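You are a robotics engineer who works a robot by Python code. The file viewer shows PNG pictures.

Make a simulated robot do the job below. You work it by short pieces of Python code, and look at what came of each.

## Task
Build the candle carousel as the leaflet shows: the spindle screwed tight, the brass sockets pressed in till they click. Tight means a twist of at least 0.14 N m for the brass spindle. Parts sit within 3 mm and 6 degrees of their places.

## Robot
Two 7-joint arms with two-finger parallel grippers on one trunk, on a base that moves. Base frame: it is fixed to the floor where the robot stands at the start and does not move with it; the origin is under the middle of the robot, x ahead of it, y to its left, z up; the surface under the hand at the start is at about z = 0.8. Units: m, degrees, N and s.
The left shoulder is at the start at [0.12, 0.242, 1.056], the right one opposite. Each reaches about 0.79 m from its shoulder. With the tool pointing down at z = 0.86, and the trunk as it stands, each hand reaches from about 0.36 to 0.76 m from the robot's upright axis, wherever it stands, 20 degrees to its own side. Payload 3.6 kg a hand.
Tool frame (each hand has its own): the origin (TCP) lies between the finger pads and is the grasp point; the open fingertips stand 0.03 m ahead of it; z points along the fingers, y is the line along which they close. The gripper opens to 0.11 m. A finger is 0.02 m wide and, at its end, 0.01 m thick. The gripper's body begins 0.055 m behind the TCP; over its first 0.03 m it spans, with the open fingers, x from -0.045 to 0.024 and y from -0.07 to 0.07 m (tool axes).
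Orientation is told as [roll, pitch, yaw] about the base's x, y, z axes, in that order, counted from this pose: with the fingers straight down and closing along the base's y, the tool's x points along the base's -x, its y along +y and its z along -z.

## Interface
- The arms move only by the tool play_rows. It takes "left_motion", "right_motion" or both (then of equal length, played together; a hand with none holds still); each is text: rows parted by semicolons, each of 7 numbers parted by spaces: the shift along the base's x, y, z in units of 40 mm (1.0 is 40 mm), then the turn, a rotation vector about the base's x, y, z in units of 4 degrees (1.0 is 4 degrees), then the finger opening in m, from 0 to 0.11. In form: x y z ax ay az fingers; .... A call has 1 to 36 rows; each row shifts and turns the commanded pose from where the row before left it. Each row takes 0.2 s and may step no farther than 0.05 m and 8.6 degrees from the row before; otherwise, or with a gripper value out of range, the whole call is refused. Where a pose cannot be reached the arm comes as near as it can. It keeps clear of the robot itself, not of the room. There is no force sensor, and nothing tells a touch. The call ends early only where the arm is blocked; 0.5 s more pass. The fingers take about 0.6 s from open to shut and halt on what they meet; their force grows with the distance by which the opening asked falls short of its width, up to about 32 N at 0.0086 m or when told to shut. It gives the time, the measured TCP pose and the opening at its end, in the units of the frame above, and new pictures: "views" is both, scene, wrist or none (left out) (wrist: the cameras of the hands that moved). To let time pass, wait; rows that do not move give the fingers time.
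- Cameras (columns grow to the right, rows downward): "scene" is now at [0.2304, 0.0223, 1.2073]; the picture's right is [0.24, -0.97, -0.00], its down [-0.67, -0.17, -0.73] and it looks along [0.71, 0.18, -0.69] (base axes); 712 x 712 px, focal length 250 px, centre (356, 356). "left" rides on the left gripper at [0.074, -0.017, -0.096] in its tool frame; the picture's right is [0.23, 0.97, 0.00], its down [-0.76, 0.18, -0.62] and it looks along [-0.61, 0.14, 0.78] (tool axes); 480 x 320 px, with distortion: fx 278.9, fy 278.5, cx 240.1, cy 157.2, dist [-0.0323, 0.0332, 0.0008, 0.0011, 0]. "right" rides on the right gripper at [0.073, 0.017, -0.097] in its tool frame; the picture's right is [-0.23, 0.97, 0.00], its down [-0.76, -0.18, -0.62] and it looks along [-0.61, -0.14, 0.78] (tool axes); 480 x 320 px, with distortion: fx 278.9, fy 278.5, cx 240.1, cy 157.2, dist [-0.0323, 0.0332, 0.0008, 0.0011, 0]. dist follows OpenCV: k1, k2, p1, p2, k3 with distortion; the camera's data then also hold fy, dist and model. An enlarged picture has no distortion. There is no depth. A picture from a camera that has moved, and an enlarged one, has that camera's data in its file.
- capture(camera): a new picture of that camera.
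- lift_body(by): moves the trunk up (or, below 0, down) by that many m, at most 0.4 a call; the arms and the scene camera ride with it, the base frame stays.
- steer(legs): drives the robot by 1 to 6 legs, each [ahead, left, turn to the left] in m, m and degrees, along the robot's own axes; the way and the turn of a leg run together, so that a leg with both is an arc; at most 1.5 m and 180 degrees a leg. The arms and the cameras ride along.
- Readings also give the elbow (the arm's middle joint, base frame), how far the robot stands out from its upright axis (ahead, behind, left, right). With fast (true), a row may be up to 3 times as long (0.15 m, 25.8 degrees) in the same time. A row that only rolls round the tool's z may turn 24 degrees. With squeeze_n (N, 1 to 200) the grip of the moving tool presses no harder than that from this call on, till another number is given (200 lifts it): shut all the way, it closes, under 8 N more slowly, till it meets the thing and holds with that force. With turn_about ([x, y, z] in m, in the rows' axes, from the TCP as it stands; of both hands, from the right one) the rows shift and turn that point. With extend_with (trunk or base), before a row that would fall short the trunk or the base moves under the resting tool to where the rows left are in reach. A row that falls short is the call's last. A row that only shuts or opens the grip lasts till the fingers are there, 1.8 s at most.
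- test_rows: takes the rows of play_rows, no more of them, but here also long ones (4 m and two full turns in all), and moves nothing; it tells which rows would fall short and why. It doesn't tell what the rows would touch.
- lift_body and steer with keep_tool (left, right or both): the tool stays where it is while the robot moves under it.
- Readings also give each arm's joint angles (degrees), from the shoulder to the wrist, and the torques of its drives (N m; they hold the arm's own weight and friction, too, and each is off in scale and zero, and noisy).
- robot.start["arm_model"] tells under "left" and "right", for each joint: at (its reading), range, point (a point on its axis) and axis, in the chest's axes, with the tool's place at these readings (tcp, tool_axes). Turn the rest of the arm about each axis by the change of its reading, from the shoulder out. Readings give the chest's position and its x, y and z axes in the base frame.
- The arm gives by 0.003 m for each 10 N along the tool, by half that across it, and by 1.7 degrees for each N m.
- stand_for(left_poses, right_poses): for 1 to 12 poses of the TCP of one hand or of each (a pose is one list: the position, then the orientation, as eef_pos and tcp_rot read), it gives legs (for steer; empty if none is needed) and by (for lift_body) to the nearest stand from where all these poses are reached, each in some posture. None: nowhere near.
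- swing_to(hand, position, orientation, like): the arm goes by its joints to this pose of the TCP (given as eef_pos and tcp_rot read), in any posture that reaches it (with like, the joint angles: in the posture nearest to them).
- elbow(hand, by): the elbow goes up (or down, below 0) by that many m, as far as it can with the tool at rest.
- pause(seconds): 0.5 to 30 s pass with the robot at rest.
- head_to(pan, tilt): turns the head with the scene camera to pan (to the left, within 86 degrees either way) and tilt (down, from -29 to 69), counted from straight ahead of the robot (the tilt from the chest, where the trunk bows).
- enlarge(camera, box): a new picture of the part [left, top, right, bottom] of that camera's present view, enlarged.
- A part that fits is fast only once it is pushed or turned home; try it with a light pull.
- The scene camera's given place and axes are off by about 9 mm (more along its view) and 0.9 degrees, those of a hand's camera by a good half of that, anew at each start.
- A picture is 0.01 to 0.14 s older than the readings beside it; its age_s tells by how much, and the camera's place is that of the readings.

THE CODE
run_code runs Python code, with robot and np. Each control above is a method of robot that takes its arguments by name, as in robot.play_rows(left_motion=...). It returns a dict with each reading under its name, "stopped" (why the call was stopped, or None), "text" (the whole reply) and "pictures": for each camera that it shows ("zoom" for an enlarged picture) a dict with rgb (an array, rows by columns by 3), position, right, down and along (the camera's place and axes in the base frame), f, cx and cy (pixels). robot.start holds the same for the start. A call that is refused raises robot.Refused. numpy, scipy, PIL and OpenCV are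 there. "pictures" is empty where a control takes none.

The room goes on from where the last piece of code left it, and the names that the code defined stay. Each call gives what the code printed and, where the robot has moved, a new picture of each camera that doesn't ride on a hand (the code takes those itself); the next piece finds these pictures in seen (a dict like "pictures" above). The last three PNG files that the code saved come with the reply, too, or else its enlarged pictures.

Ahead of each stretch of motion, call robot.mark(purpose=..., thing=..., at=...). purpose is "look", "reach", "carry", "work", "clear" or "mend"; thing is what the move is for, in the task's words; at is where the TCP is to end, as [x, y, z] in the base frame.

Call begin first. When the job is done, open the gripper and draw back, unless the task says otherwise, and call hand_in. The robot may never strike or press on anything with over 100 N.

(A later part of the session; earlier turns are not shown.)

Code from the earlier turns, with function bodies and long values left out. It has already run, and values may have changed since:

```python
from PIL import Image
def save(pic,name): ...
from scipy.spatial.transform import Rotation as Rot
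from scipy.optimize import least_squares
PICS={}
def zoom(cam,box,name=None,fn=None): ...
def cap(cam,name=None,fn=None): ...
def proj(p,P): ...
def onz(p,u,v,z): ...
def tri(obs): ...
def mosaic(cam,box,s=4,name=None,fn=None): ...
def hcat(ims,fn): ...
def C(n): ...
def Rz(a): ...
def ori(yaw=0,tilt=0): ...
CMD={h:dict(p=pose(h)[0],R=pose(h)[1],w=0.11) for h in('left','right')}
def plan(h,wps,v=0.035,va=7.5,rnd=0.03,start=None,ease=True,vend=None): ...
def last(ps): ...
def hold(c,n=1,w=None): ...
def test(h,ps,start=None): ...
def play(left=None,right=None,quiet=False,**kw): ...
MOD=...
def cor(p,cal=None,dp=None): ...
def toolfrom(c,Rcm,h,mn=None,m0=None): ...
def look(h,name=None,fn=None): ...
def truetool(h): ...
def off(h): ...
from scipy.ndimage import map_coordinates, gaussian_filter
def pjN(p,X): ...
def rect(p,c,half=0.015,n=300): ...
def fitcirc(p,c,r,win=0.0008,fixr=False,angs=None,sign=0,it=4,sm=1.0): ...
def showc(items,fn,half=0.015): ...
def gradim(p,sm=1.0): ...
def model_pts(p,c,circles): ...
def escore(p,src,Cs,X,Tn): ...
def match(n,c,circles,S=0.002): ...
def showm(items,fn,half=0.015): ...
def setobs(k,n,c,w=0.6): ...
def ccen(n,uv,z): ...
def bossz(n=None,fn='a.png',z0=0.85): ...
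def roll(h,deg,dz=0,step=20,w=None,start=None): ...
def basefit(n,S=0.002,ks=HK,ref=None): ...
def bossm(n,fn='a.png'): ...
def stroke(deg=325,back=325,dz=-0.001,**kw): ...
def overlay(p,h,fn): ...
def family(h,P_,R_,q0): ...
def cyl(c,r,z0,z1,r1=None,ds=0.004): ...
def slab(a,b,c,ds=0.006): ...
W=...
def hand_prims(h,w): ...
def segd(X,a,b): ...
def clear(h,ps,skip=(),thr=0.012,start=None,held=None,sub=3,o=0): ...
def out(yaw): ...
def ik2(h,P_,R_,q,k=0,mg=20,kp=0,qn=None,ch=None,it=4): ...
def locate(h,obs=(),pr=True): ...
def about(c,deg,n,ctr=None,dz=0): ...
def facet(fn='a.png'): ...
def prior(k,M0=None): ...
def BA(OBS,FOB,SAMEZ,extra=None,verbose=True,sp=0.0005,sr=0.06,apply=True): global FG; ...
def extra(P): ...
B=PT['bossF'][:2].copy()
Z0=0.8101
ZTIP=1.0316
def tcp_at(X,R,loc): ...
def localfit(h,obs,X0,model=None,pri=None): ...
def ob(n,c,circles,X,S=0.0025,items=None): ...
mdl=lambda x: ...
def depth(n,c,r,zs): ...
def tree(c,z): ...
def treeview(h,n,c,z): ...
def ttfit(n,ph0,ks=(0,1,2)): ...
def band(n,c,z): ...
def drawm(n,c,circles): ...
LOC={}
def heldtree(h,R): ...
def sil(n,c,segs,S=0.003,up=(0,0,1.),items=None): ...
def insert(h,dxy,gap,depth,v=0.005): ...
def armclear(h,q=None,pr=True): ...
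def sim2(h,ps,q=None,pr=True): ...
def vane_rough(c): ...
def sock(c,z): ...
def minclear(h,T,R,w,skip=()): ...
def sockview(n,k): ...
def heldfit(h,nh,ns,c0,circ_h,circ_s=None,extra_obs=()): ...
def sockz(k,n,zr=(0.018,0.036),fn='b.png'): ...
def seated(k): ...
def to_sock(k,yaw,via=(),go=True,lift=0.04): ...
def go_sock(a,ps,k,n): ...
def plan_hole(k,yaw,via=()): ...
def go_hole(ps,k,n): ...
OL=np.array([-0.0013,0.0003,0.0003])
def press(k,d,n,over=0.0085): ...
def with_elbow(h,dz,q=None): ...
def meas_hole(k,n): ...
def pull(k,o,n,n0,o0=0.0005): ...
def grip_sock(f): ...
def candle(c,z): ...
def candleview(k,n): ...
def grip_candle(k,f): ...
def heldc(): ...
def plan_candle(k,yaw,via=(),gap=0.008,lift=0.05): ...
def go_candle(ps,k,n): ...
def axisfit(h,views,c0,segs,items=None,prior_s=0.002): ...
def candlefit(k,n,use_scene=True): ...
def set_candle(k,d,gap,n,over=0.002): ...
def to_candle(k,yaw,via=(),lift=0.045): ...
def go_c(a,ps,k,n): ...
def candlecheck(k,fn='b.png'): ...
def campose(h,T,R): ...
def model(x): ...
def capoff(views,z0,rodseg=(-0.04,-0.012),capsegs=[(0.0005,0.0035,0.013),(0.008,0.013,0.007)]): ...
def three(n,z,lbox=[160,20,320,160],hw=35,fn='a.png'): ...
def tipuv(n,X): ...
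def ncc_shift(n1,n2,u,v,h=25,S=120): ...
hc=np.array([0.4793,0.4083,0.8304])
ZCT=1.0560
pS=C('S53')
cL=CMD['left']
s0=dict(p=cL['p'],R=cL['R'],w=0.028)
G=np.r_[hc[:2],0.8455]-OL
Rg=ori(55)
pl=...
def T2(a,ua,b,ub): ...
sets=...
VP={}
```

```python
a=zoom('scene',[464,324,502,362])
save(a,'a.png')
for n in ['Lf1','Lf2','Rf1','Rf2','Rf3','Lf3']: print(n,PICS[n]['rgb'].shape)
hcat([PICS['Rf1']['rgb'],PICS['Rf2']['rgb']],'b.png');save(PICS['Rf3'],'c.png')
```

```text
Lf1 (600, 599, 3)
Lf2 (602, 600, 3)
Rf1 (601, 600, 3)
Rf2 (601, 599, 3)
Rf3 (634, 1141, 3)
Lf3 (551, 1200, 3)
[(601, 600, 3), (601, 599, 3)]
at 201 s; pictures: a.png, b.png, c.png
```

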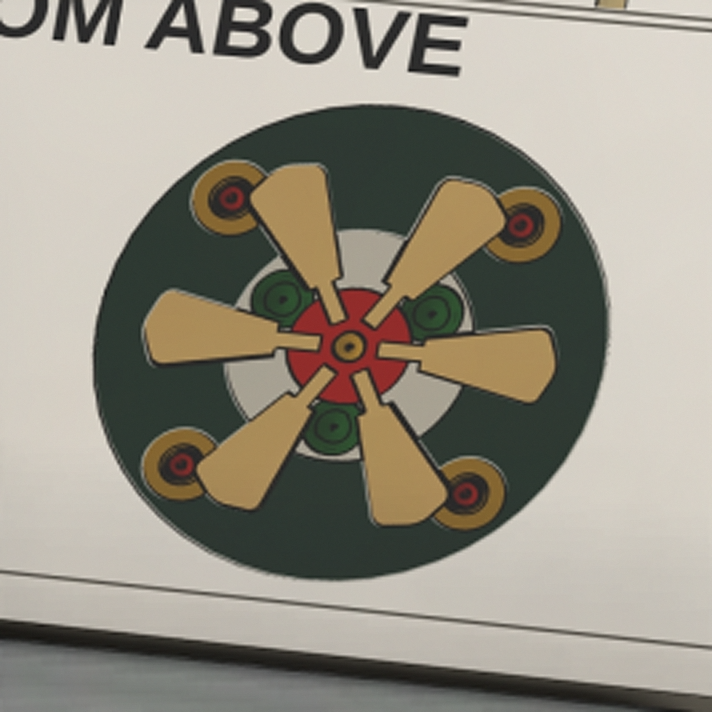

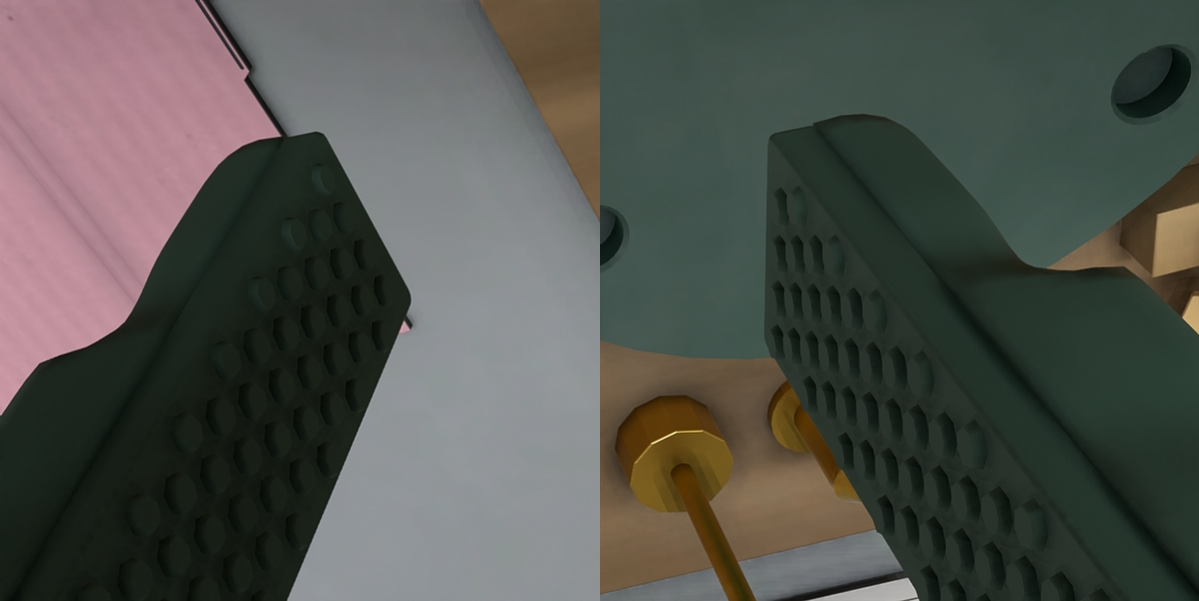

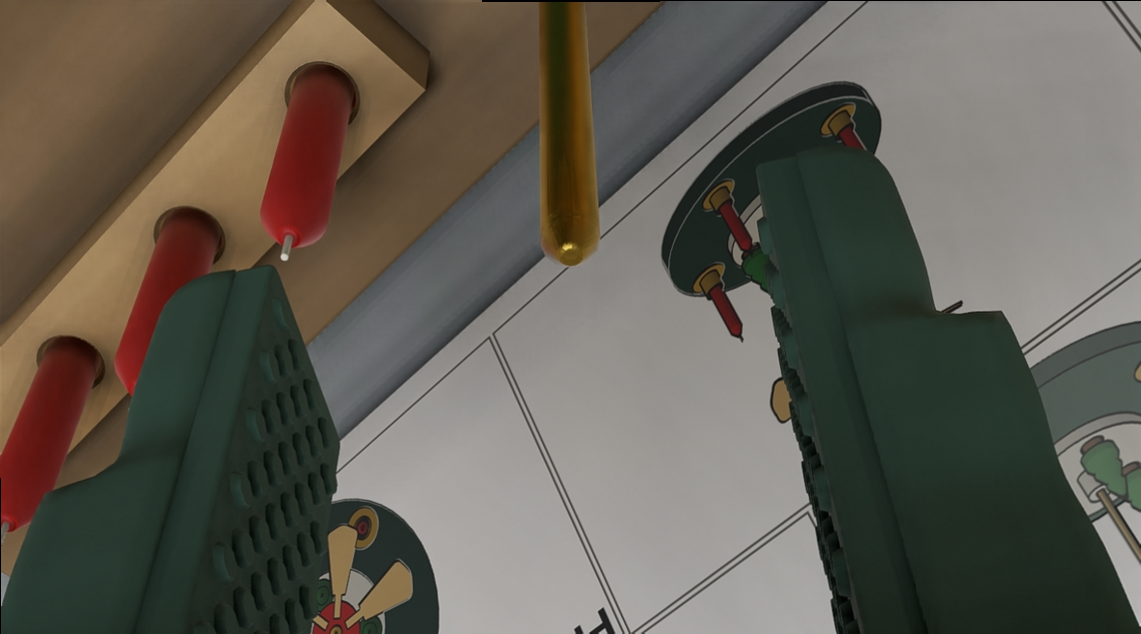

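```python
def vane_local(ds=0.002):
    P=[slab([0,-0.004,0],[0.0235,-0.004,0],[0,0.004,0],ds)]
    for s in(1,-1): P.append(slab([0,s*0.004,0],[0.0235,s*0.004,0],[0,s*0.004,-0.014],ds))
    P.append(slab([0,-0.004,0],[0,0.004,0],[0,-0.004,-0.014],ds))
    for x in np.linspace(0.0195,0.079,24):
        hw=0.009+(x-0.0195)/(0.0545)*0.0125
        t=np.linspace(-hw,hw,int(2*hw/ds)+2);P.append(np.c_[x+0*t,t*np.cos(np.radians(27)),-0.0046+t*np.sin(np.radians(27))])
    return np.vstack(P)
VL=vane_local()
def vR(az,droop=0): return Rz(az)@Rot.from_euler('y',droop,degrees=True).as_matrix()
VO={i+1:np.array([0.5644-0.00475*i,0.1674+0.0533*i,0.8428]) for i in range(6)}
for i in VO: W['v%d'%i]=VO[i]+VL@vR(5,2.3).T
e1=Rz(5)@[1,0,0];e2=Rz(5)@[0,1,0]
a=np.array([0.5367,0.4534,0.828]);W['rack']=np.vstack([slab(a,a+e1*0.02,a-e2*0.315,0.004),slab(a,a-[0,0,0.017],a-e2*0.315,0.004)])
pS=C('Sv456');print([onz(pS,u,v,0.8284).round(4) for u,v in[(0,463),(1060,587),(175,400),(1030,498)]],onz(pS,32,542,Z0))
G=np.r_[hc[:2],0.8455]-OL;Rg=ori(60)
print(minclear('left',G+OL,Rg,0.072,skip=('hub','board','table')))
pl=plan('left',[(cL['p']+[0,0,0.064],None,None),(np.r_[0.47,0.16,1.10],ori(83),0.04),(G+[0,-0.005,0.09],Rg,0.072),(G+[0,0,0.028],None,None)],start=s0,rnd=0.025,v=0.035)
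clear('left',pl,start=s0,o=OL,thr=0.015)
robot.mark(purpose='clear',thing='brass cap',at=(cL['p']+[0,0,0.06]).tolist())
r=play(left=hold(s0)+pl[:3],squeeze_n=10) if False else None
print([np.round(p[0],3) for p in pl[:5]])
```

```text
[array([0.536 , 0.4493, 0.8284]), array([0.5522, 0.2758, 0.8284]), array([0.5554, 0.4318, 0.8284]), array([0.5685, 0.2891, 0.8284])] [0.5361 0.4521 0.8101]
(np.float64(0.016774981527419918), 'v5fing')
clearance left 17 rows: {'rod-tip': (np.float64(10.8), 0), 'cap-tip': (np.float64(6.8), 0), 'cap-fing': (np.float64(8.4), 0)}
[array([0.468, 0.071, 1.063]), array([0.468, 0.072, 1.094]), array([0.468, 0.09 , 1.106]), array([0.469, 0.122, 1.104]), array([0.47 , 0.154, 1.099])]
at 201 s; pictures: none, as the robot has not moved
```

```python
up=plan('left',[(cL['p']+[0,0,0.052],None,None)],start=s0,v=0.03)
robot.mark(purpose='clear',thing='brass cap',at=up[-1][0].tolist())
r=play(left=hold(s0)+up,quiet=True)
pl=plan('left',[(np.r_[0.47,0.16,1.10],ori(83),0.04),(G+[0,-0.005,0.09],Rg,0.072),(G+[0,0,0.028],None,None)],rnd=0.04,v=0.035)
clear('left',pl,o=OL,thr=0.015)
robot.mark(purpose='reach',thing='red hub',at=G.tolist())
r=play(left=pl);locate('left');locate('right')
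mosaic('left',[120,0,360,170],4,'L59')
u,v=proj(cor(cap('scene')),np.r_[B[:2],1.03]);mosaic('scene',[u-30,v-30,u+30,v+30],11,'S59')
u,v=proj(cor(cap('right')),np.r_[B[:2],1.02]);mosaic('right',[u-38,v-45,u+38,v+45],6,'R59')
hcat([PICS['L59']['rgb'],PICS['S59']['rgb']],'a.png');save(PICS['R59'],'b.png')
```

```text
clearance left 15 rows: {}
left t 205.8 [0.4807 0.4088 0.8732] [0.2, 0.2, 59.9] w 0.0721 err mm [ 0.1  0.8 -0. ] deg [-0.07  0.27 -0.1 ] 
   q [133.2, 74.6, -120.5, 108.6, -115.8, 100.9, -119.4] tau [10.87, -3.77, 6.76, -0.39, 0.0, -0.08, -0.02]
locate left off mm [-0.1  -0.02 -0.12] deg [-0.12  0.25 -0.03] res []
locate right off mm [-1.89 -0.74 -0.5 ] deg [-0.04  0.07 -0.16] res []
[(679, 962, 3), (712, 712, 3)]
at 206 s; pictures: scene, a.png, b.png
```

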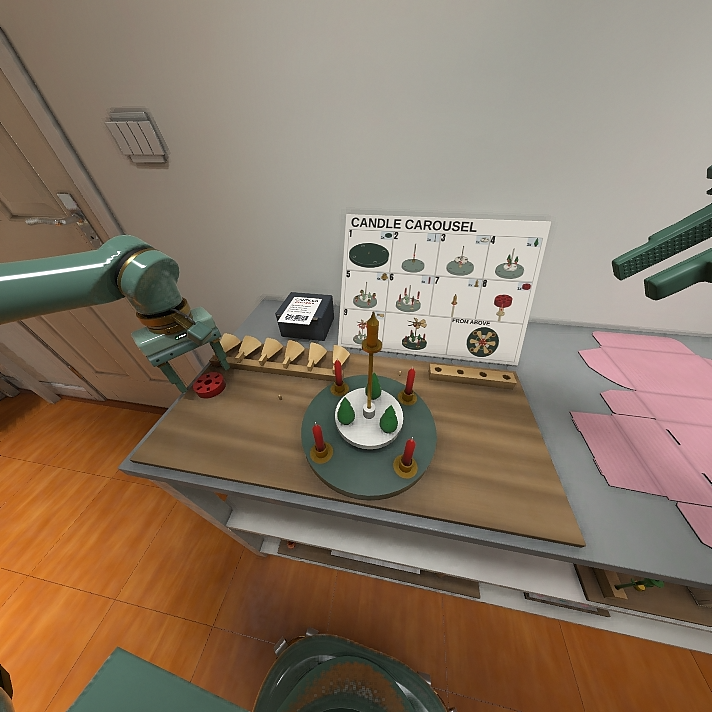

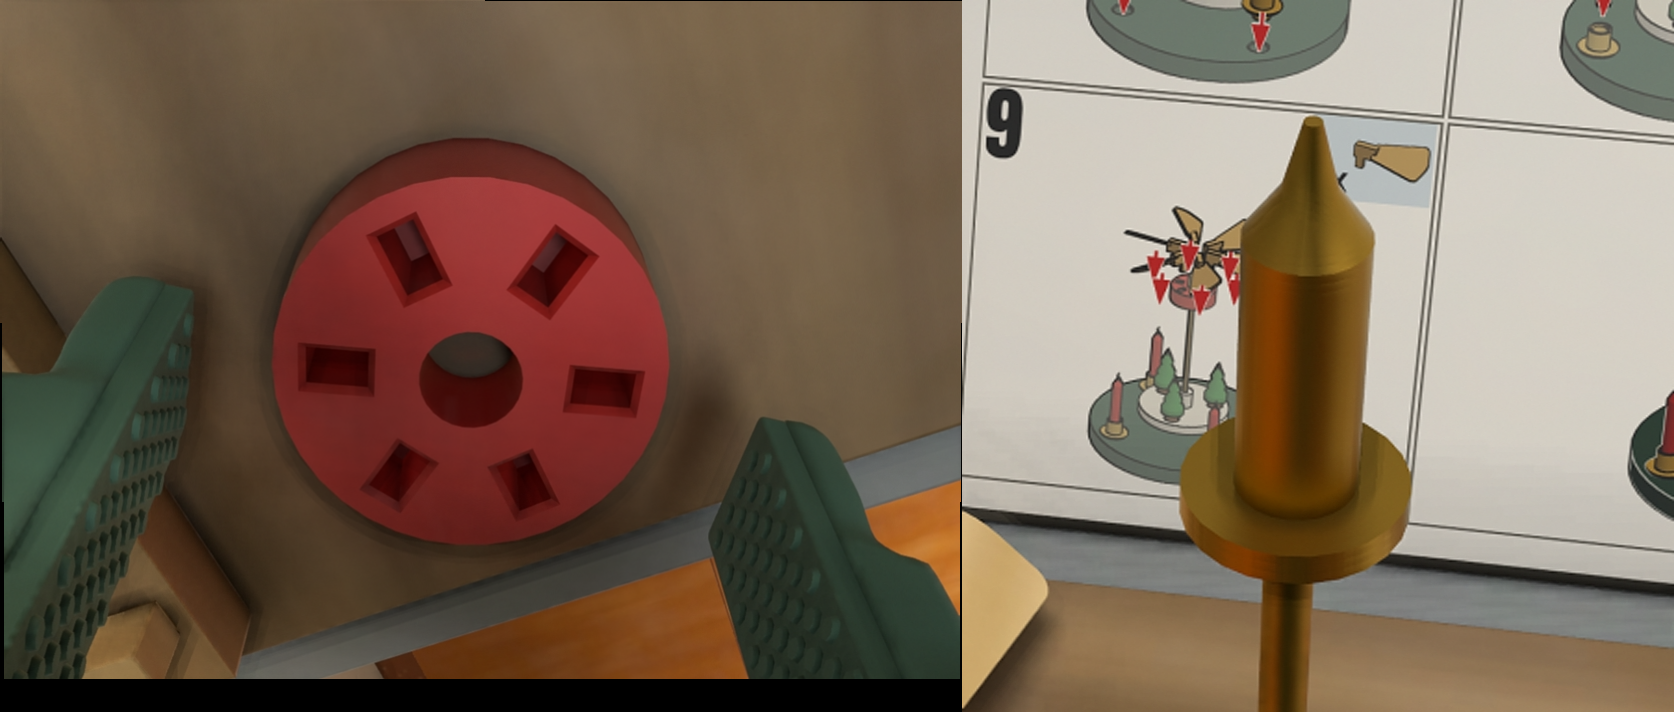

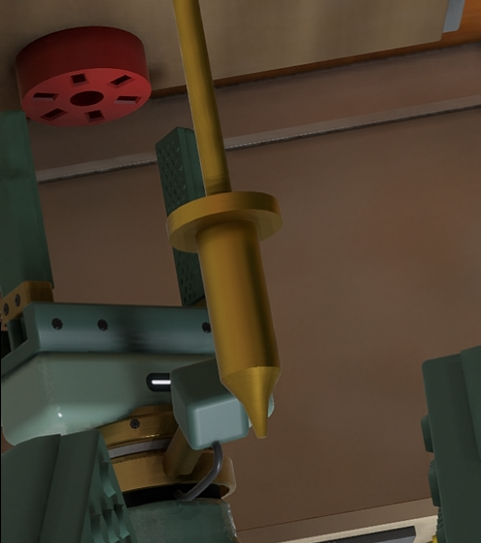

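```python
def seg(a,b,ds=0.001,trim=0.0005):
    a,b=np.array(a,float),np.array(b,float);L=np.linalg.norm(b-a);t=(b-a)/L;s=np.linspace(trim,L-trim,max(2,int(L/ds)))
    return a+s[:,None]*t,np.tile(t,(len(s),1))
def ring(r,z,n=72,a0=0,a1=360):
    a=np.radians(np.linspace(a0,a1,n,endpoint=False));return np.c_[r*np.cos(a),r*np.sin(a),z+0*a],np.c_[-np.sin(a),np.cos(a),0*a]
def cat(E): return np.vstack([e[0] for e in E]),np.vstack([e[1] for e in E])
def hub_edges(RH=0.0277,rb=0.0073,rs=0.0189,l=0.0054,w=0.0036,slots=range(6)):
    E=[ring(RH,0,120),ring(rb,0,36)]
    for k in slots:
        c=[Rz(60*k)@np.array([rs+a*l,b*w,0]) for a,b in((-1,-1),(1,-1),(1,1),(-1,1))]
        E+=[seg(c[i],c[(i+1)%4]) for i in range(4)]
    return cat(E)
def edgehits(n,X,Tn,k,p=None):
    "for world points X with tangents: pixel normal, and where the strongest edge lies within k m"
    p=p or C(n);gx,gy=gradim(PICS[n]);uv=pjN(p,X);t=pjN(p,X+1e-4*Tn)-uv;t/=np.linalg.norm(t,axis=1)[:,None]+1e-12;nr=np.c_[t[:,1],-t[:,0]]
    sc=p['f']/np.mean((X-p['position'])@p['along']);kp=max(k*sc,2.0);d=np.arange(-kp,kp+0.01,0.25)
    Q=uv[:,None]+d[None,:,None]*nr[:,None];g=0
    for j in range(3):
        a=map_coordinates(gx[...,j],[Q[...,1],Q[...,0]],order=1,mode='constant');b=map_coordinates(gy[...,j],[Q[...,1],Q[...,0]],order=1,mode='constant')
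        g=g+(a*nr[:,:1]+b*nr[:,1:])**2
    g=np.sqrt(g);pk=(g[:,1:-1]>g[:,:-2])&(g[:,1:-1]>=g[:,2:]);s=np.where(pk,np.sqrt(g[:,1:-1])*np.exp(-0.5*(d[1:-1]/(0.6*kp))**2),0);i=s.argmax(1)+1
    gm=g[np.arange(len(g)),i];ok=(s.max(1)>0)&(gm>0.35)
    return uv+d[i][:,None]*nr,nr,ok,sc,gm
def edgefit(views,model,x0,ks=(0.0012,0.0007,0.0004,0.0003),pri=None,pr=True):
    "model(x,n)->(X,Tn) world"
    x=np.array(x0,float);Ps={n:C(n) for n in views}
    for k in ks:
        Hh={n:edgehits(n,*model(x,n),k,Ps[n]) for n in views}
        def res(y):
            r=[]
            for n in views:
                q,nr,ok,sc,gm=Hh[n];r.append((((pjN(Ps[n],model(y,n)[0])-q)*nr).sum(1)/sc/0.0001)[ok])
            if pri: r.append(np.array(pri(y)))
            return np.concatenate(r)
        s=least_squares(res,x,x_scale=0.001,loss='cauchy',f_scale=1.0);x=s.x
    if pr: print('edgefit n',len(s.fun),'inl',round(float(np.mean(abs(s.fun)<1.2)),2))
    return x
def showe(n,X,col=(0,255,255),im=None):
    p=C(n);im=p['rgb'].copy() if im is None else im
    for u,v in pjN(p,X):
        if 0<=u<im.shape[1]-1 and 0<=v<im.shape[0]-1: im[int(round(v)):int(round(v))+2,int(round(u)):int(round(u))+2]=col
    return im
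def hubmodel(x,n=None):
    X,Tn=hub_edges(*x[4:9]);R=Rz(np.degrees(x[3]/0.02));return X@R.T+[x[0],x[1],x[2]],Tn@R.T
c0=onz(C('L59'),471,379,0.8304);print(c0)
def he_fixed(RH,rb,rs,l,w):
    E=[ring(RH,0,120),ring(rb,0,36)]
    for k in range(6):
        c=[Rz(60*k)@np.array([rs+a*l,b*w,0]) for a,b in((-1,-1),(1,-1),(1,1),(-1,1))]
        for i in range(4):
            s=np.linspace(0.12,0.88,7)[:,None];t=c[(i+1)%4]-c[i];E.append((c[i]+s*t,np.tile(t/np.linalg.norm(t),(7,1))))
    return cat(E)
hub_edges=he_fixed
x=edgefit(['L59'],hubmodel,np.r_[c0,np.radians(38)*0.02,0.0277,0.0073,0.0189,0.0054,0.0036],ks=(0.0006,0.0004,0.0003),pri=lambda y:[(y[2]-0.8304)/1e-5])
print(x*1000,np.degrees(x[3]/0.02));Image.fromarray(showe('L59',hubmodel(x)[0])).save('a.png')
T,R=truetool('left');print('hub in tool',R.T@(x[:3]-T)*1000)
```

```text
[0.4791 0.4078 0.8304]
edgefit n 30 inl 1.0
[479.1793 408.0581 830.4     13.3066  60.7226   7.2171  24.1566   0.0018 466.5308] 38.120694500429906
hub in tool [ 0.4212  1.0731 42.6894]
at 206 s; pictures: a.png
```

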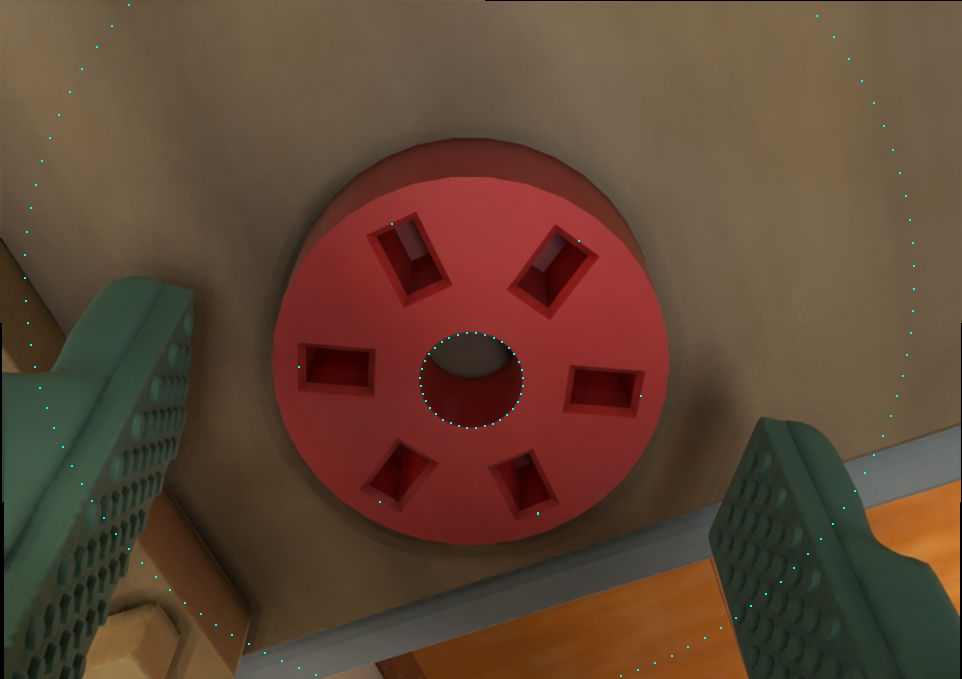

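```python
def edgehits(n,X,Tn,k,p=None,thr=0.012):
    p=p or C(n);gx,gy=gradim(PICS[n]);uv=pjN(p,X);t=pjN(p,X+1e-4*Tn)-uv;t/=np.linalg.norm(t,axis=1)[:,None]+1e-12;nr=np.c_[t[:,1],-t[:,0]]
    sc=p['f']/np.mean((X-p['position'])@p['along']);kp=max(k*sc,2.0);d=np.arange(-kp,kp+0.01,0.25)
    Q=uv[:,None]+d[None,:,None]*nr[:,None];g=0;gt=0
    for j in range(3):
        a=map_coordinates(gx[...,j],[Q[...,1],Q[...,0]],order=1,mode='constant');b=map_coordinates(gy[...,j],[Q[...,1],Q[...,0]],order=1,mode='constant')
        g=g+(a*nr[:,:1]+b*nr[:,1:])**2;gt=gt+(a*t[:,:1]+b*t[:,1:])**2
    g=np.sqrt(g);pk=(g[:,1:-1]>g[:,:-2])&(g[:,1:-1]>=g[:,2:])&(np.sqrt(gt)<0.6*g)[:,1:-1]&(g[:,1:-1]>thr)
    s=np.where(pk,g[:,1:-1]**0.4*np.exp(-0.5*(d[1:-1]/(0.6*kp))**2),0);i=s.argmax(1)+1
    gm=g[np.arange(len(g)),i];ok=(s.max(1)>0)
    return uv+d[i][:,None]*nr,nr,ok,sc,gm
sh0=np.array([0.0277,0.0073,0.0189,0.0054,0.0036])
x=edgefit(['L59'],hubmodel,np.r_[c0,np.radians(38)*0.02,sh0],ks=(0.0006,0.0004,0.0003),pri=lambda y:[(y[2]-0.8304)/1e-5]+list((y[4:]-sh0)/0.001))
print(x*1000,np.degrees(x[3]/0.02));Image.fromarray(showe('L59',hubmodel(x)[0])).save('a.png')
T,R=truetool('left');print('hub in tool',R.T@(x[:3]-T)*1000)
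```

```text
edgefit n 319 inl 1.0
[479.2042 408.0578 830.4     13.3591  27.78     7.2383  18.8775   5.3138   3.626 ] 38.27112976220102
hub in tool [ 0.409   1.0514 42.6892]
at 206 s; pictures: a.png
```

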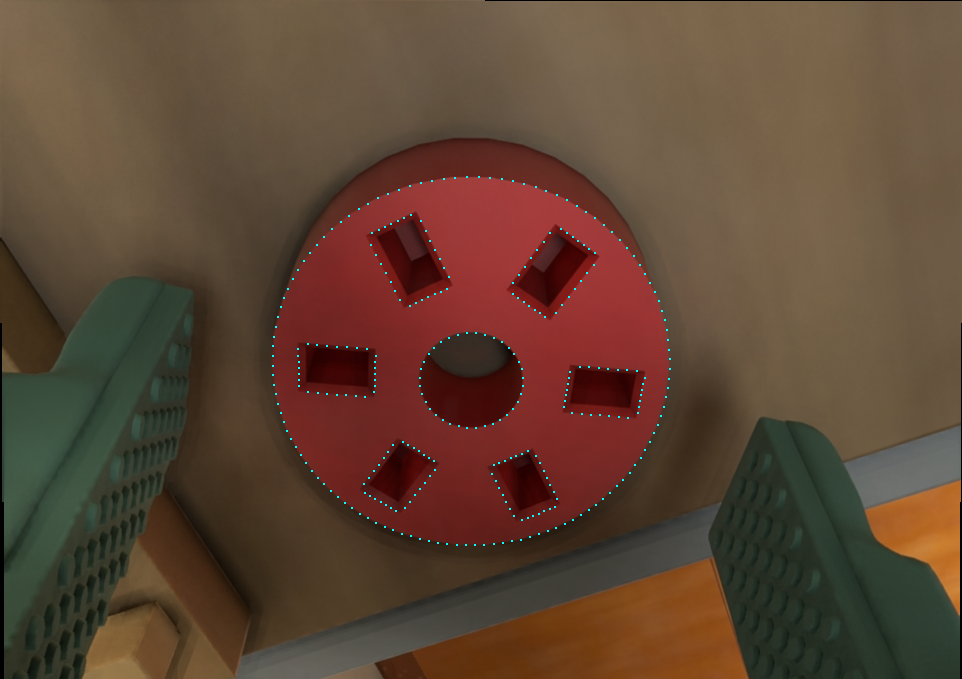

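```python
HUB=x.copy();SH=x[4:9]*1.005
d=R@np.array([0.0004,0.0004,0]);G2=CMD['left']['p']+[d[0],d[1],-0.0285]
ps=plan('left',[(G2,None,None)],v=0.014)
robot.mark(purpose='reach',thing='red hub',at=G2.tolist())
r=play(left=ps+hold(last(ps),1)+hold(last(ps),1,0.03),squeeze_n=7);locate('left')
mosaic('left',[120,20,360,190],4,'L60')
u,v=proj(cor(cap('scene')),hc);mosaic('scene',[u-30,v-30,u+30,v+30],11,'S60')
def hubpose(x,n=None,slots=None):
    X,Tn=hub_edges(*SH);R=Rot.from_rotvec([x[4]/0.02,x[5]/0.02,0]).as_matrix()@Rz(np.degrees(x[3]/0.02));return X@R.T+x[:3],Tn@R.T
x=edgefit(['L60'],hubpose,np.r_[HUB[:4],0,0],pri=lambda y:[y[4]/0.0002,y[5]/0.0002])
T,R=truetool('left');print(x*1000,np.degrees(x[3:]/0.02),'hub in tool',R.T@(x[:3]-T)*1000)
hcat([showe('L60',hubpose(x)[0]),PICS['S60']['rgb']],'a.png')
```

```text
left t 208.4 [0.4797 0.409  0.8441] [0.2, 0.1, 60.0] w 0.0556 err mm [-0.4  1.1 -0.6] deg [ 0.01  0.22 -0.  ] 
   q [131.8, 74.3, -124.0, 108.9, -115.1, 94.7, -116.3] tau [10.93, -3.6, 6.72, -0.46, -0.06, -0.1, -0.01]
locate left off mm [-0.71  0.53 -0.85] deg [ 0.01  0.15 -0.04] res []
edgefit n 306 inl 0.96
[478.636  409.1715 829.2479  13.3491   0.0145   0.0806] [38.2424  0.0414  0.2309] hub in tool [-0.3484  0.974  14.6021]
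[(680, 961, 3), (712, 712, 3)]
at 208 s; pictures: scene, a.png
```

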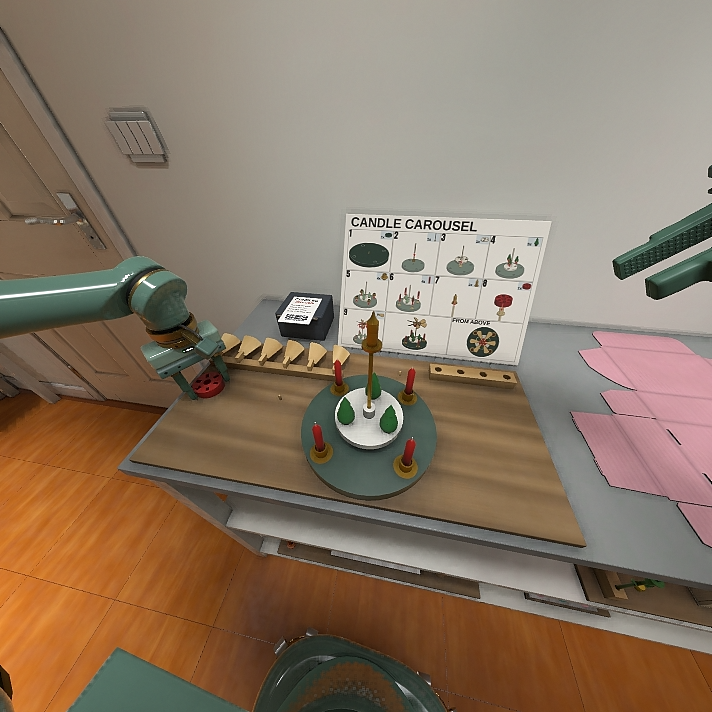

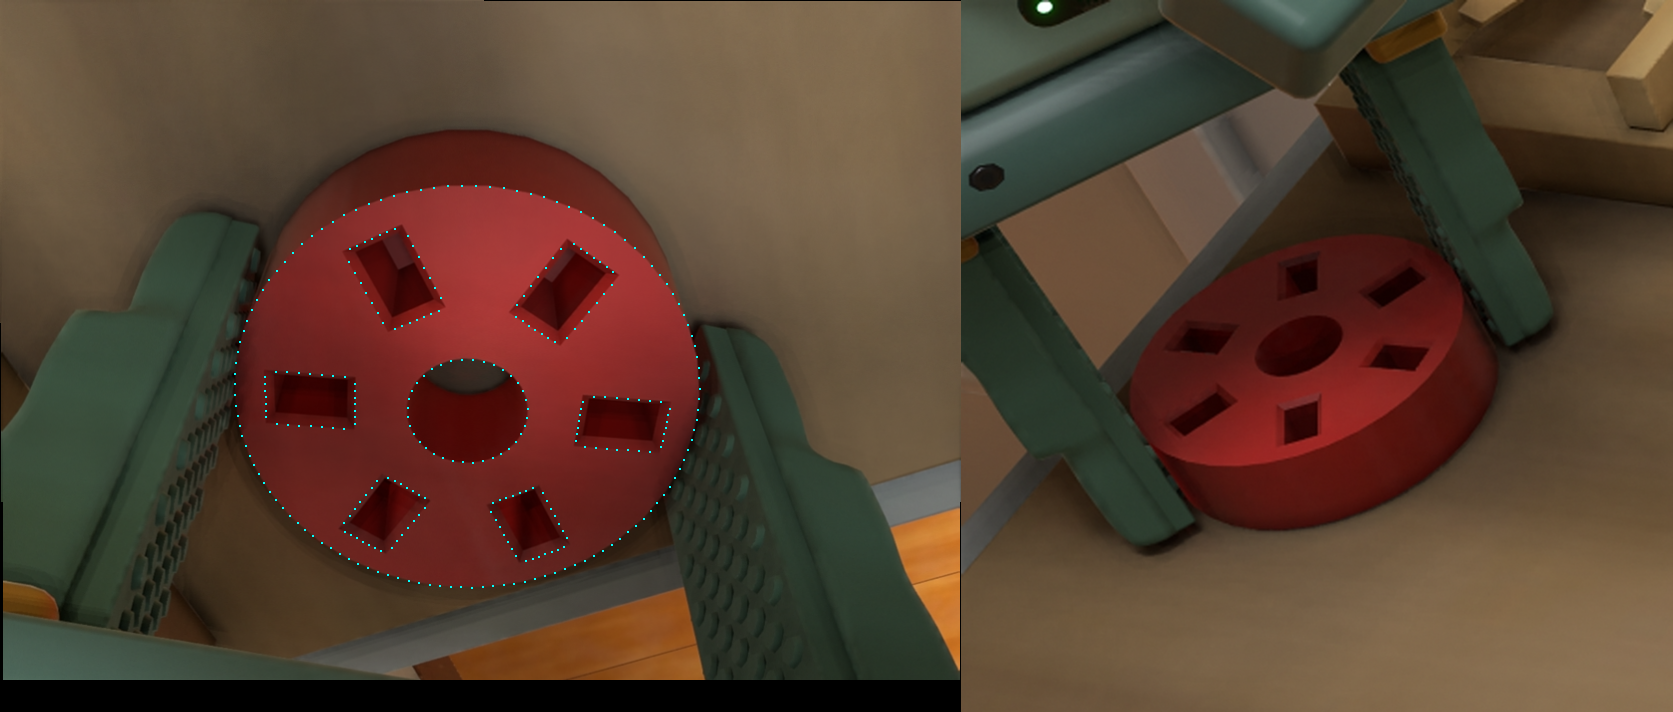

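```python
LOC['left']=R.T@(x[:3]-T);W.pop('hub');OT=np.array([-0.0002,0.0012,0.0008])
p0=CMD['left']['p'];Rh=ori(55);H=tcp_at(np.r_[B[:2],ZCT+0.004+0.019],Rh,LOC['left'])-OT
ps=plan('left',[(p0+[0,0,0.08],None,None),(H+[0,0.09,0.015],Rh,None),(H+[0,0,0.018],None,None),(H,None,None)],v=0.033,rnd=0.04)
hubcaps=[([0.018*np.cos(a),0.018*np.sin(a),0.024],[0.018*np.cos(a+1),0.018*np.sin(a+1),0.024],0.011) for a in np.arange(0,6.3,1.0)]
clear('left',ps,held=(0.056,hubcaps),thr=0.015,skip=('board','table'));sim2('left',ps);tx=test('left',ps);print(tx)
if 'every row' in tx:
    robot.mark(purpose='carry',thing='red hub',at=H.tolist())
    r=play(left=ps);locate('left');locate('right')
    three('61',1.045,lbox=[150,0,330,180],hw=40)
```

```text
clearance left 17 rows: {'cap-held': (np.float64(7.1), 16)}
pred q [145.  23. -97.  95. -93. 117. -92.] min margin 21 elbow [0.36 0.34 1.24] arm clearance {}
every row is in reach
left t 212.2 [0.468  0.0729 1.0929] [-0.1, 0.1, 55.2] w 0.0556 err mm [0.8 1.6 0.1] deg [-0.14 -0.02  0.2 ] 
   q [145.9, 23.0, -97.8, 95.4, -92.2, 116.5, -92.2] tau [13.16, 1.73, 5.73, -3.47, 0.02, -0.23, -0.06]
locate left off mm [0.86 1.28 0.34] deg [-0.12 -0.01  0.24] res []
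locate right off mm [-1.82 -0.79 -0.59] deg [-0.05  0.11 -0.12] res []
[(900, 902, 3), (712, 712, 3), (543, 481, 3)]
at 212 s; pictures: scene
```

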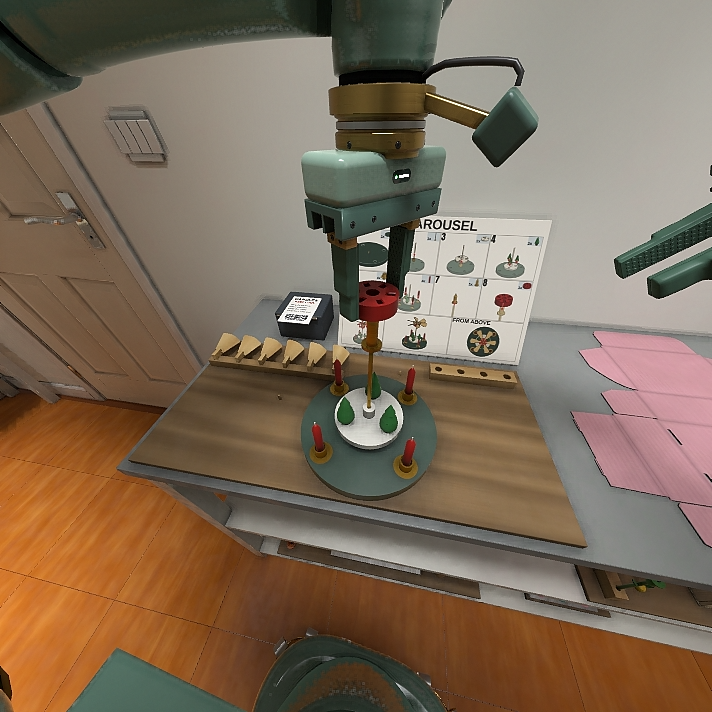

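```python
def latoff(views,zc,segs,rodseg=(-0.07,-0.04),S=0.004,show=True):
    A=[];b=[];it=[]
    for n in views:
        m1,e,q1=sil(n,np.r_[B[:2],ZTIP],[(rodseg[0],rodseg[1],0.003)],items=it)
        m2,e2,q2=sil(n,np.r_[B[:2],zc],segs,S=S,items=it)
        print(n,'e',e.round(2),'rod',round((m1[:2]-B[:2])@e[:2]*1000,2),q1,'obj',round((m2[:2]-B[:2])@e[:2]*1000,2),q2)
        A.append(e[:2]);b.append((m2-m1)[:2]@e[:2])
    if show: hcat(it[1::2],'a.png')
    s=np.linalg.lstsq(np.array(A),np.array(b),rcond=None)[0];print('obj-rod mm',s*1000);return s
u,v=proj(cor(cap('scene')),np.r_[B[:2],1.035]);mosaic('scene',[u-50,v-50,u+50,v+50],7,'S61')
u,v=proj(cor(cap('right')),np.r_[B[:2],1.03]);mosaic('right',[u-38,v-55,u+38,v+55],6,'R61')
T,R=truetool('left');hw_=T+R@LOC['left'];print('hub by readings',hw_-np.r_[B[:2],0])
dc=latoff(['S61','R61'],ZCT-0.045,[(0.002,0.025,0.007)],rodseg=(-0.055,-0.04),show=False)
xs=edgefit(['S61'],hubpose,np.r_[hw_,np.radians(33.3)*0.02,0,0],ks=(0.002,0.0012,0.0007,0.0004),pri=lambda y:[y[4]/0.0001,y[5]/0.0001,(y[2]-hw_[2])/0.0005])
print('scene fit',(xs[:3]-np.r_[B[:2],0])*1000,np.degrees(xs[3:]/0.02))
dh=latoff(['S61','R61'],hw_[2],[(-0.017,-0.002,0.0278)],rodseg=(-0.055,-0.04))
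hcat([showe('S61',hubpose(xs)[0]),PICS['L61']['rgb']],'b.png')
```

```text
hub by readings [0.0011 0.     1.0785]
S61 e [-0.18  0.98  0.  ] rod 0.05 2.53 obj -0.35 2.49
R61 e [-0.99 -0.1   0.  ] rod 0.35 2.41 obj 0.4 2.23
obj-rod mm [-0.0079 -0.4083]
edgefit n 261 inl 0.89
scene fit [   1.1301    1.3032 1078.7687] [33.5068 -0.2156  0.0528]
S61 e [-0.18  0.98  0.  ] rod 0.05 2.53 obj 1.45 1.36
R61 e [-0.99 -0.1   0.  ] rod 0.35 2.41 obj -1.15 2.0
[(712, 712, 3), (663, 481, 3)]
obj-rod mm [1.3345 1.6726]
[(712, 712, 3), (900, 902, 3)]
at 212 s; pictures: a.png, b.png
```

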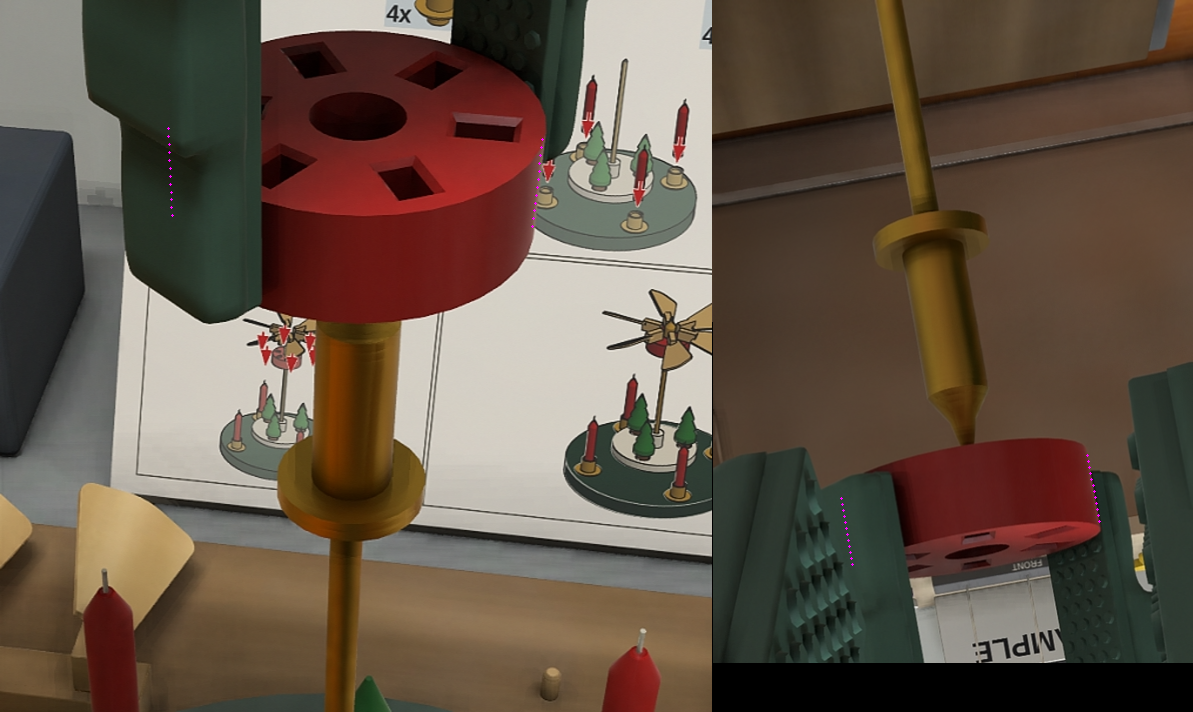

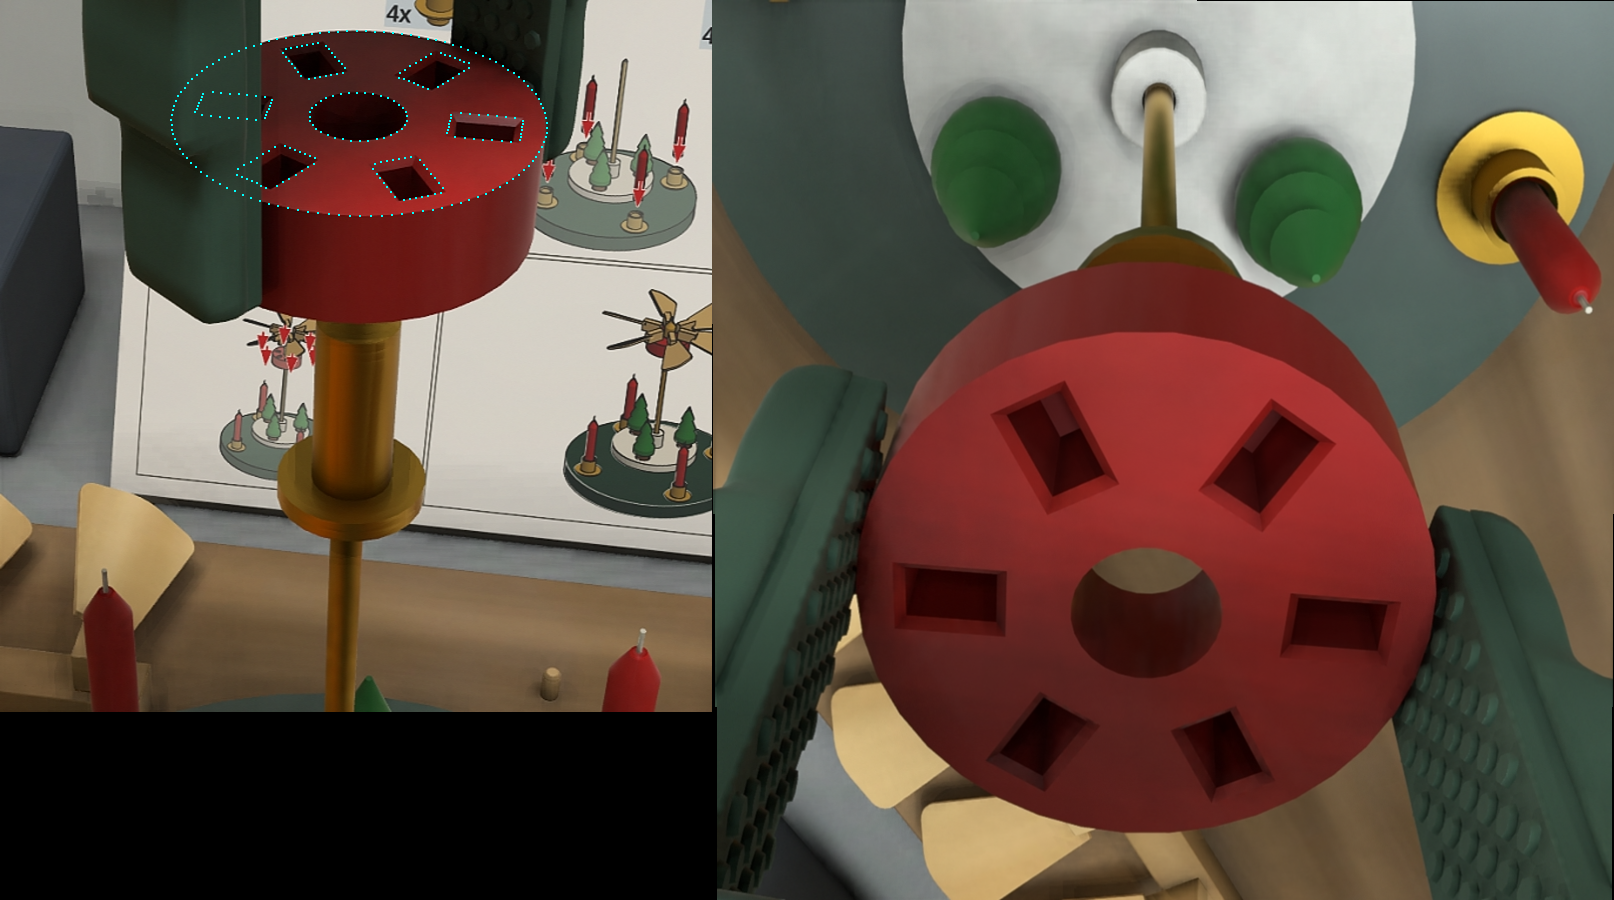

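```python
p0=CMD['left']['p'];p1=p0+[-0.00125,-0.0014,0]
ps=plan('left',[(p1-[0,0,0.008],None,None),(p1-[0,0,0.0520],None,None)],v=0.0055,rnd=0.002)
robot.mark(purpose='carry',thing='red hub',at=ps[-1][0].tolist())
r=play(left=ps);locate('left');locate('right')
def three(n,z,lbox=[160,20,320,160],hw=35,fn='a.png',ls=5):
    mosaic('left',lbox,ls,'L'+n)
    u,v=proj(cor(cap('scene')),np.r_[B[:2],z]);mosaic('scene',[u-hw,v-hw,u+hw,v+hw],712/(2*hw+1),'S'+n)
    u,v=proj(cor(cap('right')),np.r_[B[:2],z]);mosaic('right',[u-38,v-45,u+38,v+45],6,'R'+n)
    if fn: hcat([PICS['S'+n]['rgb'],PICS['R'+n]['rgb'][::-1,::-1]],fn);save(PICS['L'+n],'b.png')
three('62',1.02,lbox=[150,0,330,180],hw=40)
T,R=truetool('left');hw_=T+R@LOC['left']
x=edgefit(['L62'],hubpose,np.r_[hw_,np.radians(33.3)*0.02,0,0],ks=(0.002,0.0012,0.0007,0.0004),pri=lambda y:[y[4]/0.001,y[5]/0.001]);print(x[:3],np.degrees(x[3:]/0.02),'in tool',R.T@(x[:3]-T)*1000)
xs=edgefit(['S62'],hubpose,np.r_[B[:2],x[2:]],ks=(0.002,0.0012,0.0007,0.0004),pri=lambda y:[y[4]/0.001,y[5]/0.001,(y[0]-B[0])/0.0005]);print(xs[:3],np.degrees(xs[3:]/0.02))
```

```text
left t 214.7 [0.4655 0.0724 1.0429] [-0.1, 0.1, 55.2] w 0.0557 err mm [-0.5  2.5  2.1] deg [-0.14 -0.02  0.2 ] 
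   q [140.1, 24.3, -97.8, 102.0, -94.3, 109.8, -84.6] tau [11.77, 0.0, 5.29, -2.29, 0.13, -0.29, -0.02]
locate left off mm [-0.54  0.47  2.23] deg [-0.14 -0.09  0.23] res []
locate right off mm [-2.03 -0.78 -0.47] deg [-0.04  0.06 -0.16] res []
[(712, 712, 3), (543, 481, 3)]
edgefit n 307 inl 0.94
[0.4649 0.0712 1.0285] [33.5177  0.0829 -0.0026] in tool [-0.3647  0.9244 14.5448]
edgefit n 227 inl 0.78
[0.466  0.0723 1.0288] [33.4468 -0.0906  0.0255]
at 215 s; pictures: scene, a.png, b.png
```

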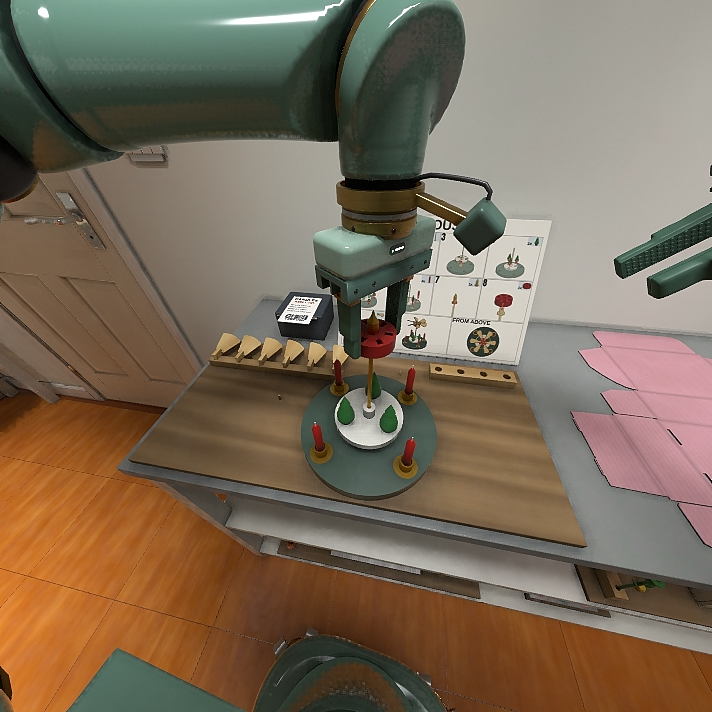

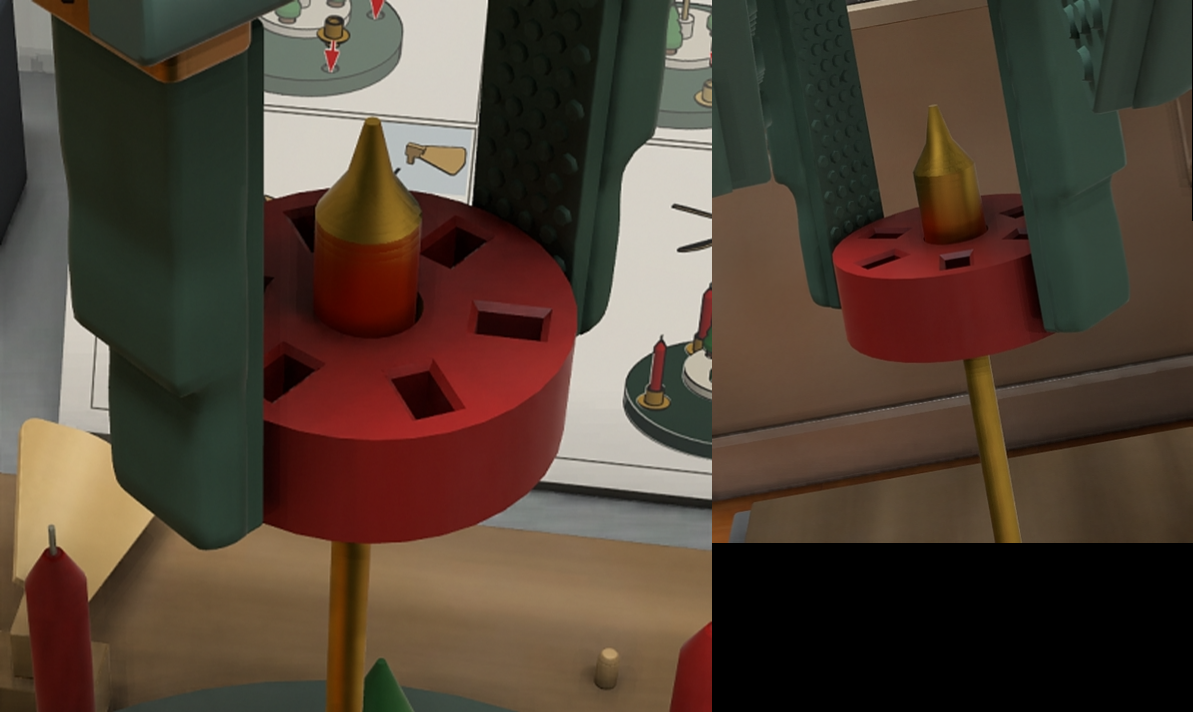

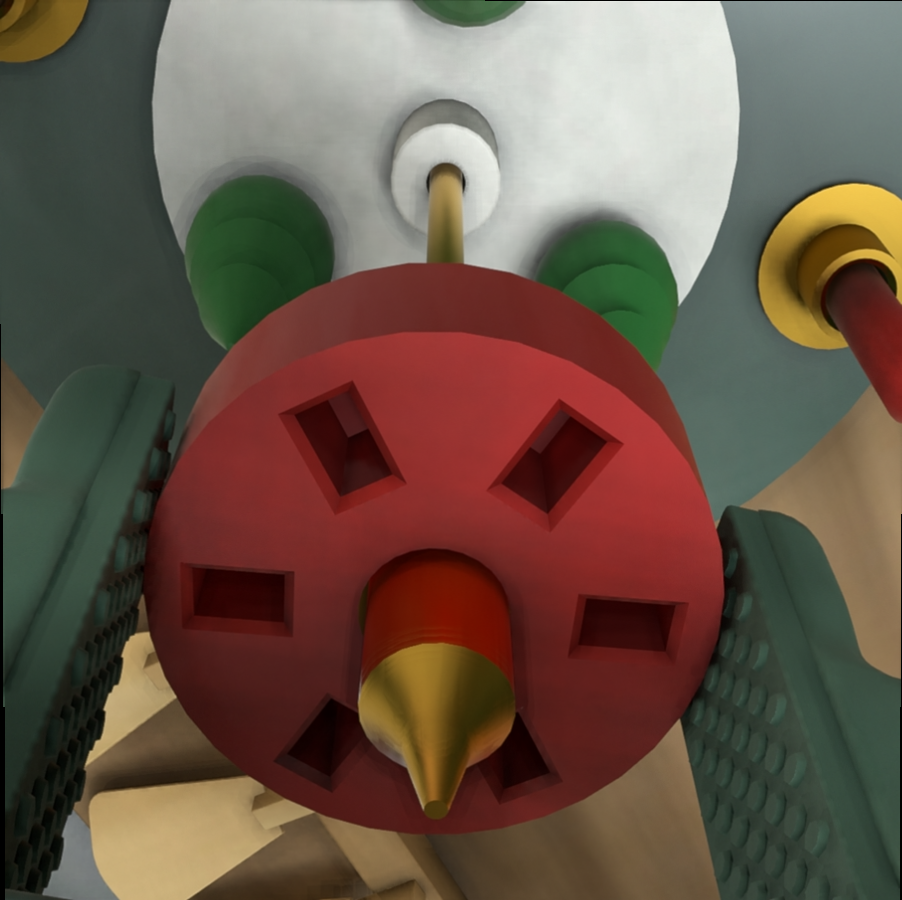

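```python
ZH=1.0288;W['hub']=cyl(B,0.028,ZH-0.019,ZH,ds=0.003)
cL=CMD['left'];s0=dict(p=cL['p'],R=cL['R'],w=0.066)
up=plan('left',[(cL['p']+[0,0,0.052],None,None)],start=s0,v=0.03)
def vgrip(i,mode,tilt):
    "tool pose on vane i in the rack. mode A: camera inside, B: camera over the blade. tilt: lean of the hand towards the root's inner end"
    Rv=vR(5,2.3);return grip_on(VO[i],Rv,mode,tilt)
def grip_on(O,Rv,mode,tilt):
    Rl=ori(0,tilt) if mode=='A' else ori(180,-tilt);t=np.radians(tilt)
    if tilt==0: tip=np.array([0.0075,0,-0.010])
    else: tip=np.array([X0C-0.013,0,-HC])+0.01*np.array([np.cos(t),0,np.sin(t)])
    return O+Rv@(tip-0.03*Rl[:,2]),Rv@Rl
X0C,HC=0.0188,0.0065
Tg,Rg=vgrip(1,'A',0);print(Tg)
OV=np.array([-0.0003,0.0003,0.0003]);G=Tg-OV
pl=plan('left',[(np.r_[0.56,0.17,1.075],ori(25),0.04),(G+[0.003,0,0.10],Rg,0.021),(G+[0,0,0.02],None,None)],start=last(up),rnd=0.04,v=0.035)
clear('left',up+pl,start=s0,thr=0.02);sim2('left',up+pl);print(test('left',hold(s0)+up+pl))
print(minclear('left',Tg,Rg,0.021,skip=('v1',)),minclear('left',Tg,Rg,0.008,skip=[k for k in W if k!='v1']))
```

```text
[0.5727 0.1681 0.8625]
clearance left 16 rows: {'cap-tip': (np.float64(19.2), 0), 'hub-tip': (np.float64(3.4), 0), 'hub-fing': (np.float64(11.1), 0), 'v1-tip': (np.float64(10.7), 15)}
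pred q [ 123.   32. -111.   90. -102.   95. -150.] min margin 18 elbow [0.39 0.38 1.12] arm clearance {}
every row is in reach
(np.float64(0.004113194624912685), 'racktip') (np.float64(-2.688821387764051e-17), 'v1tip')
at 215 s; pictures: scene
```

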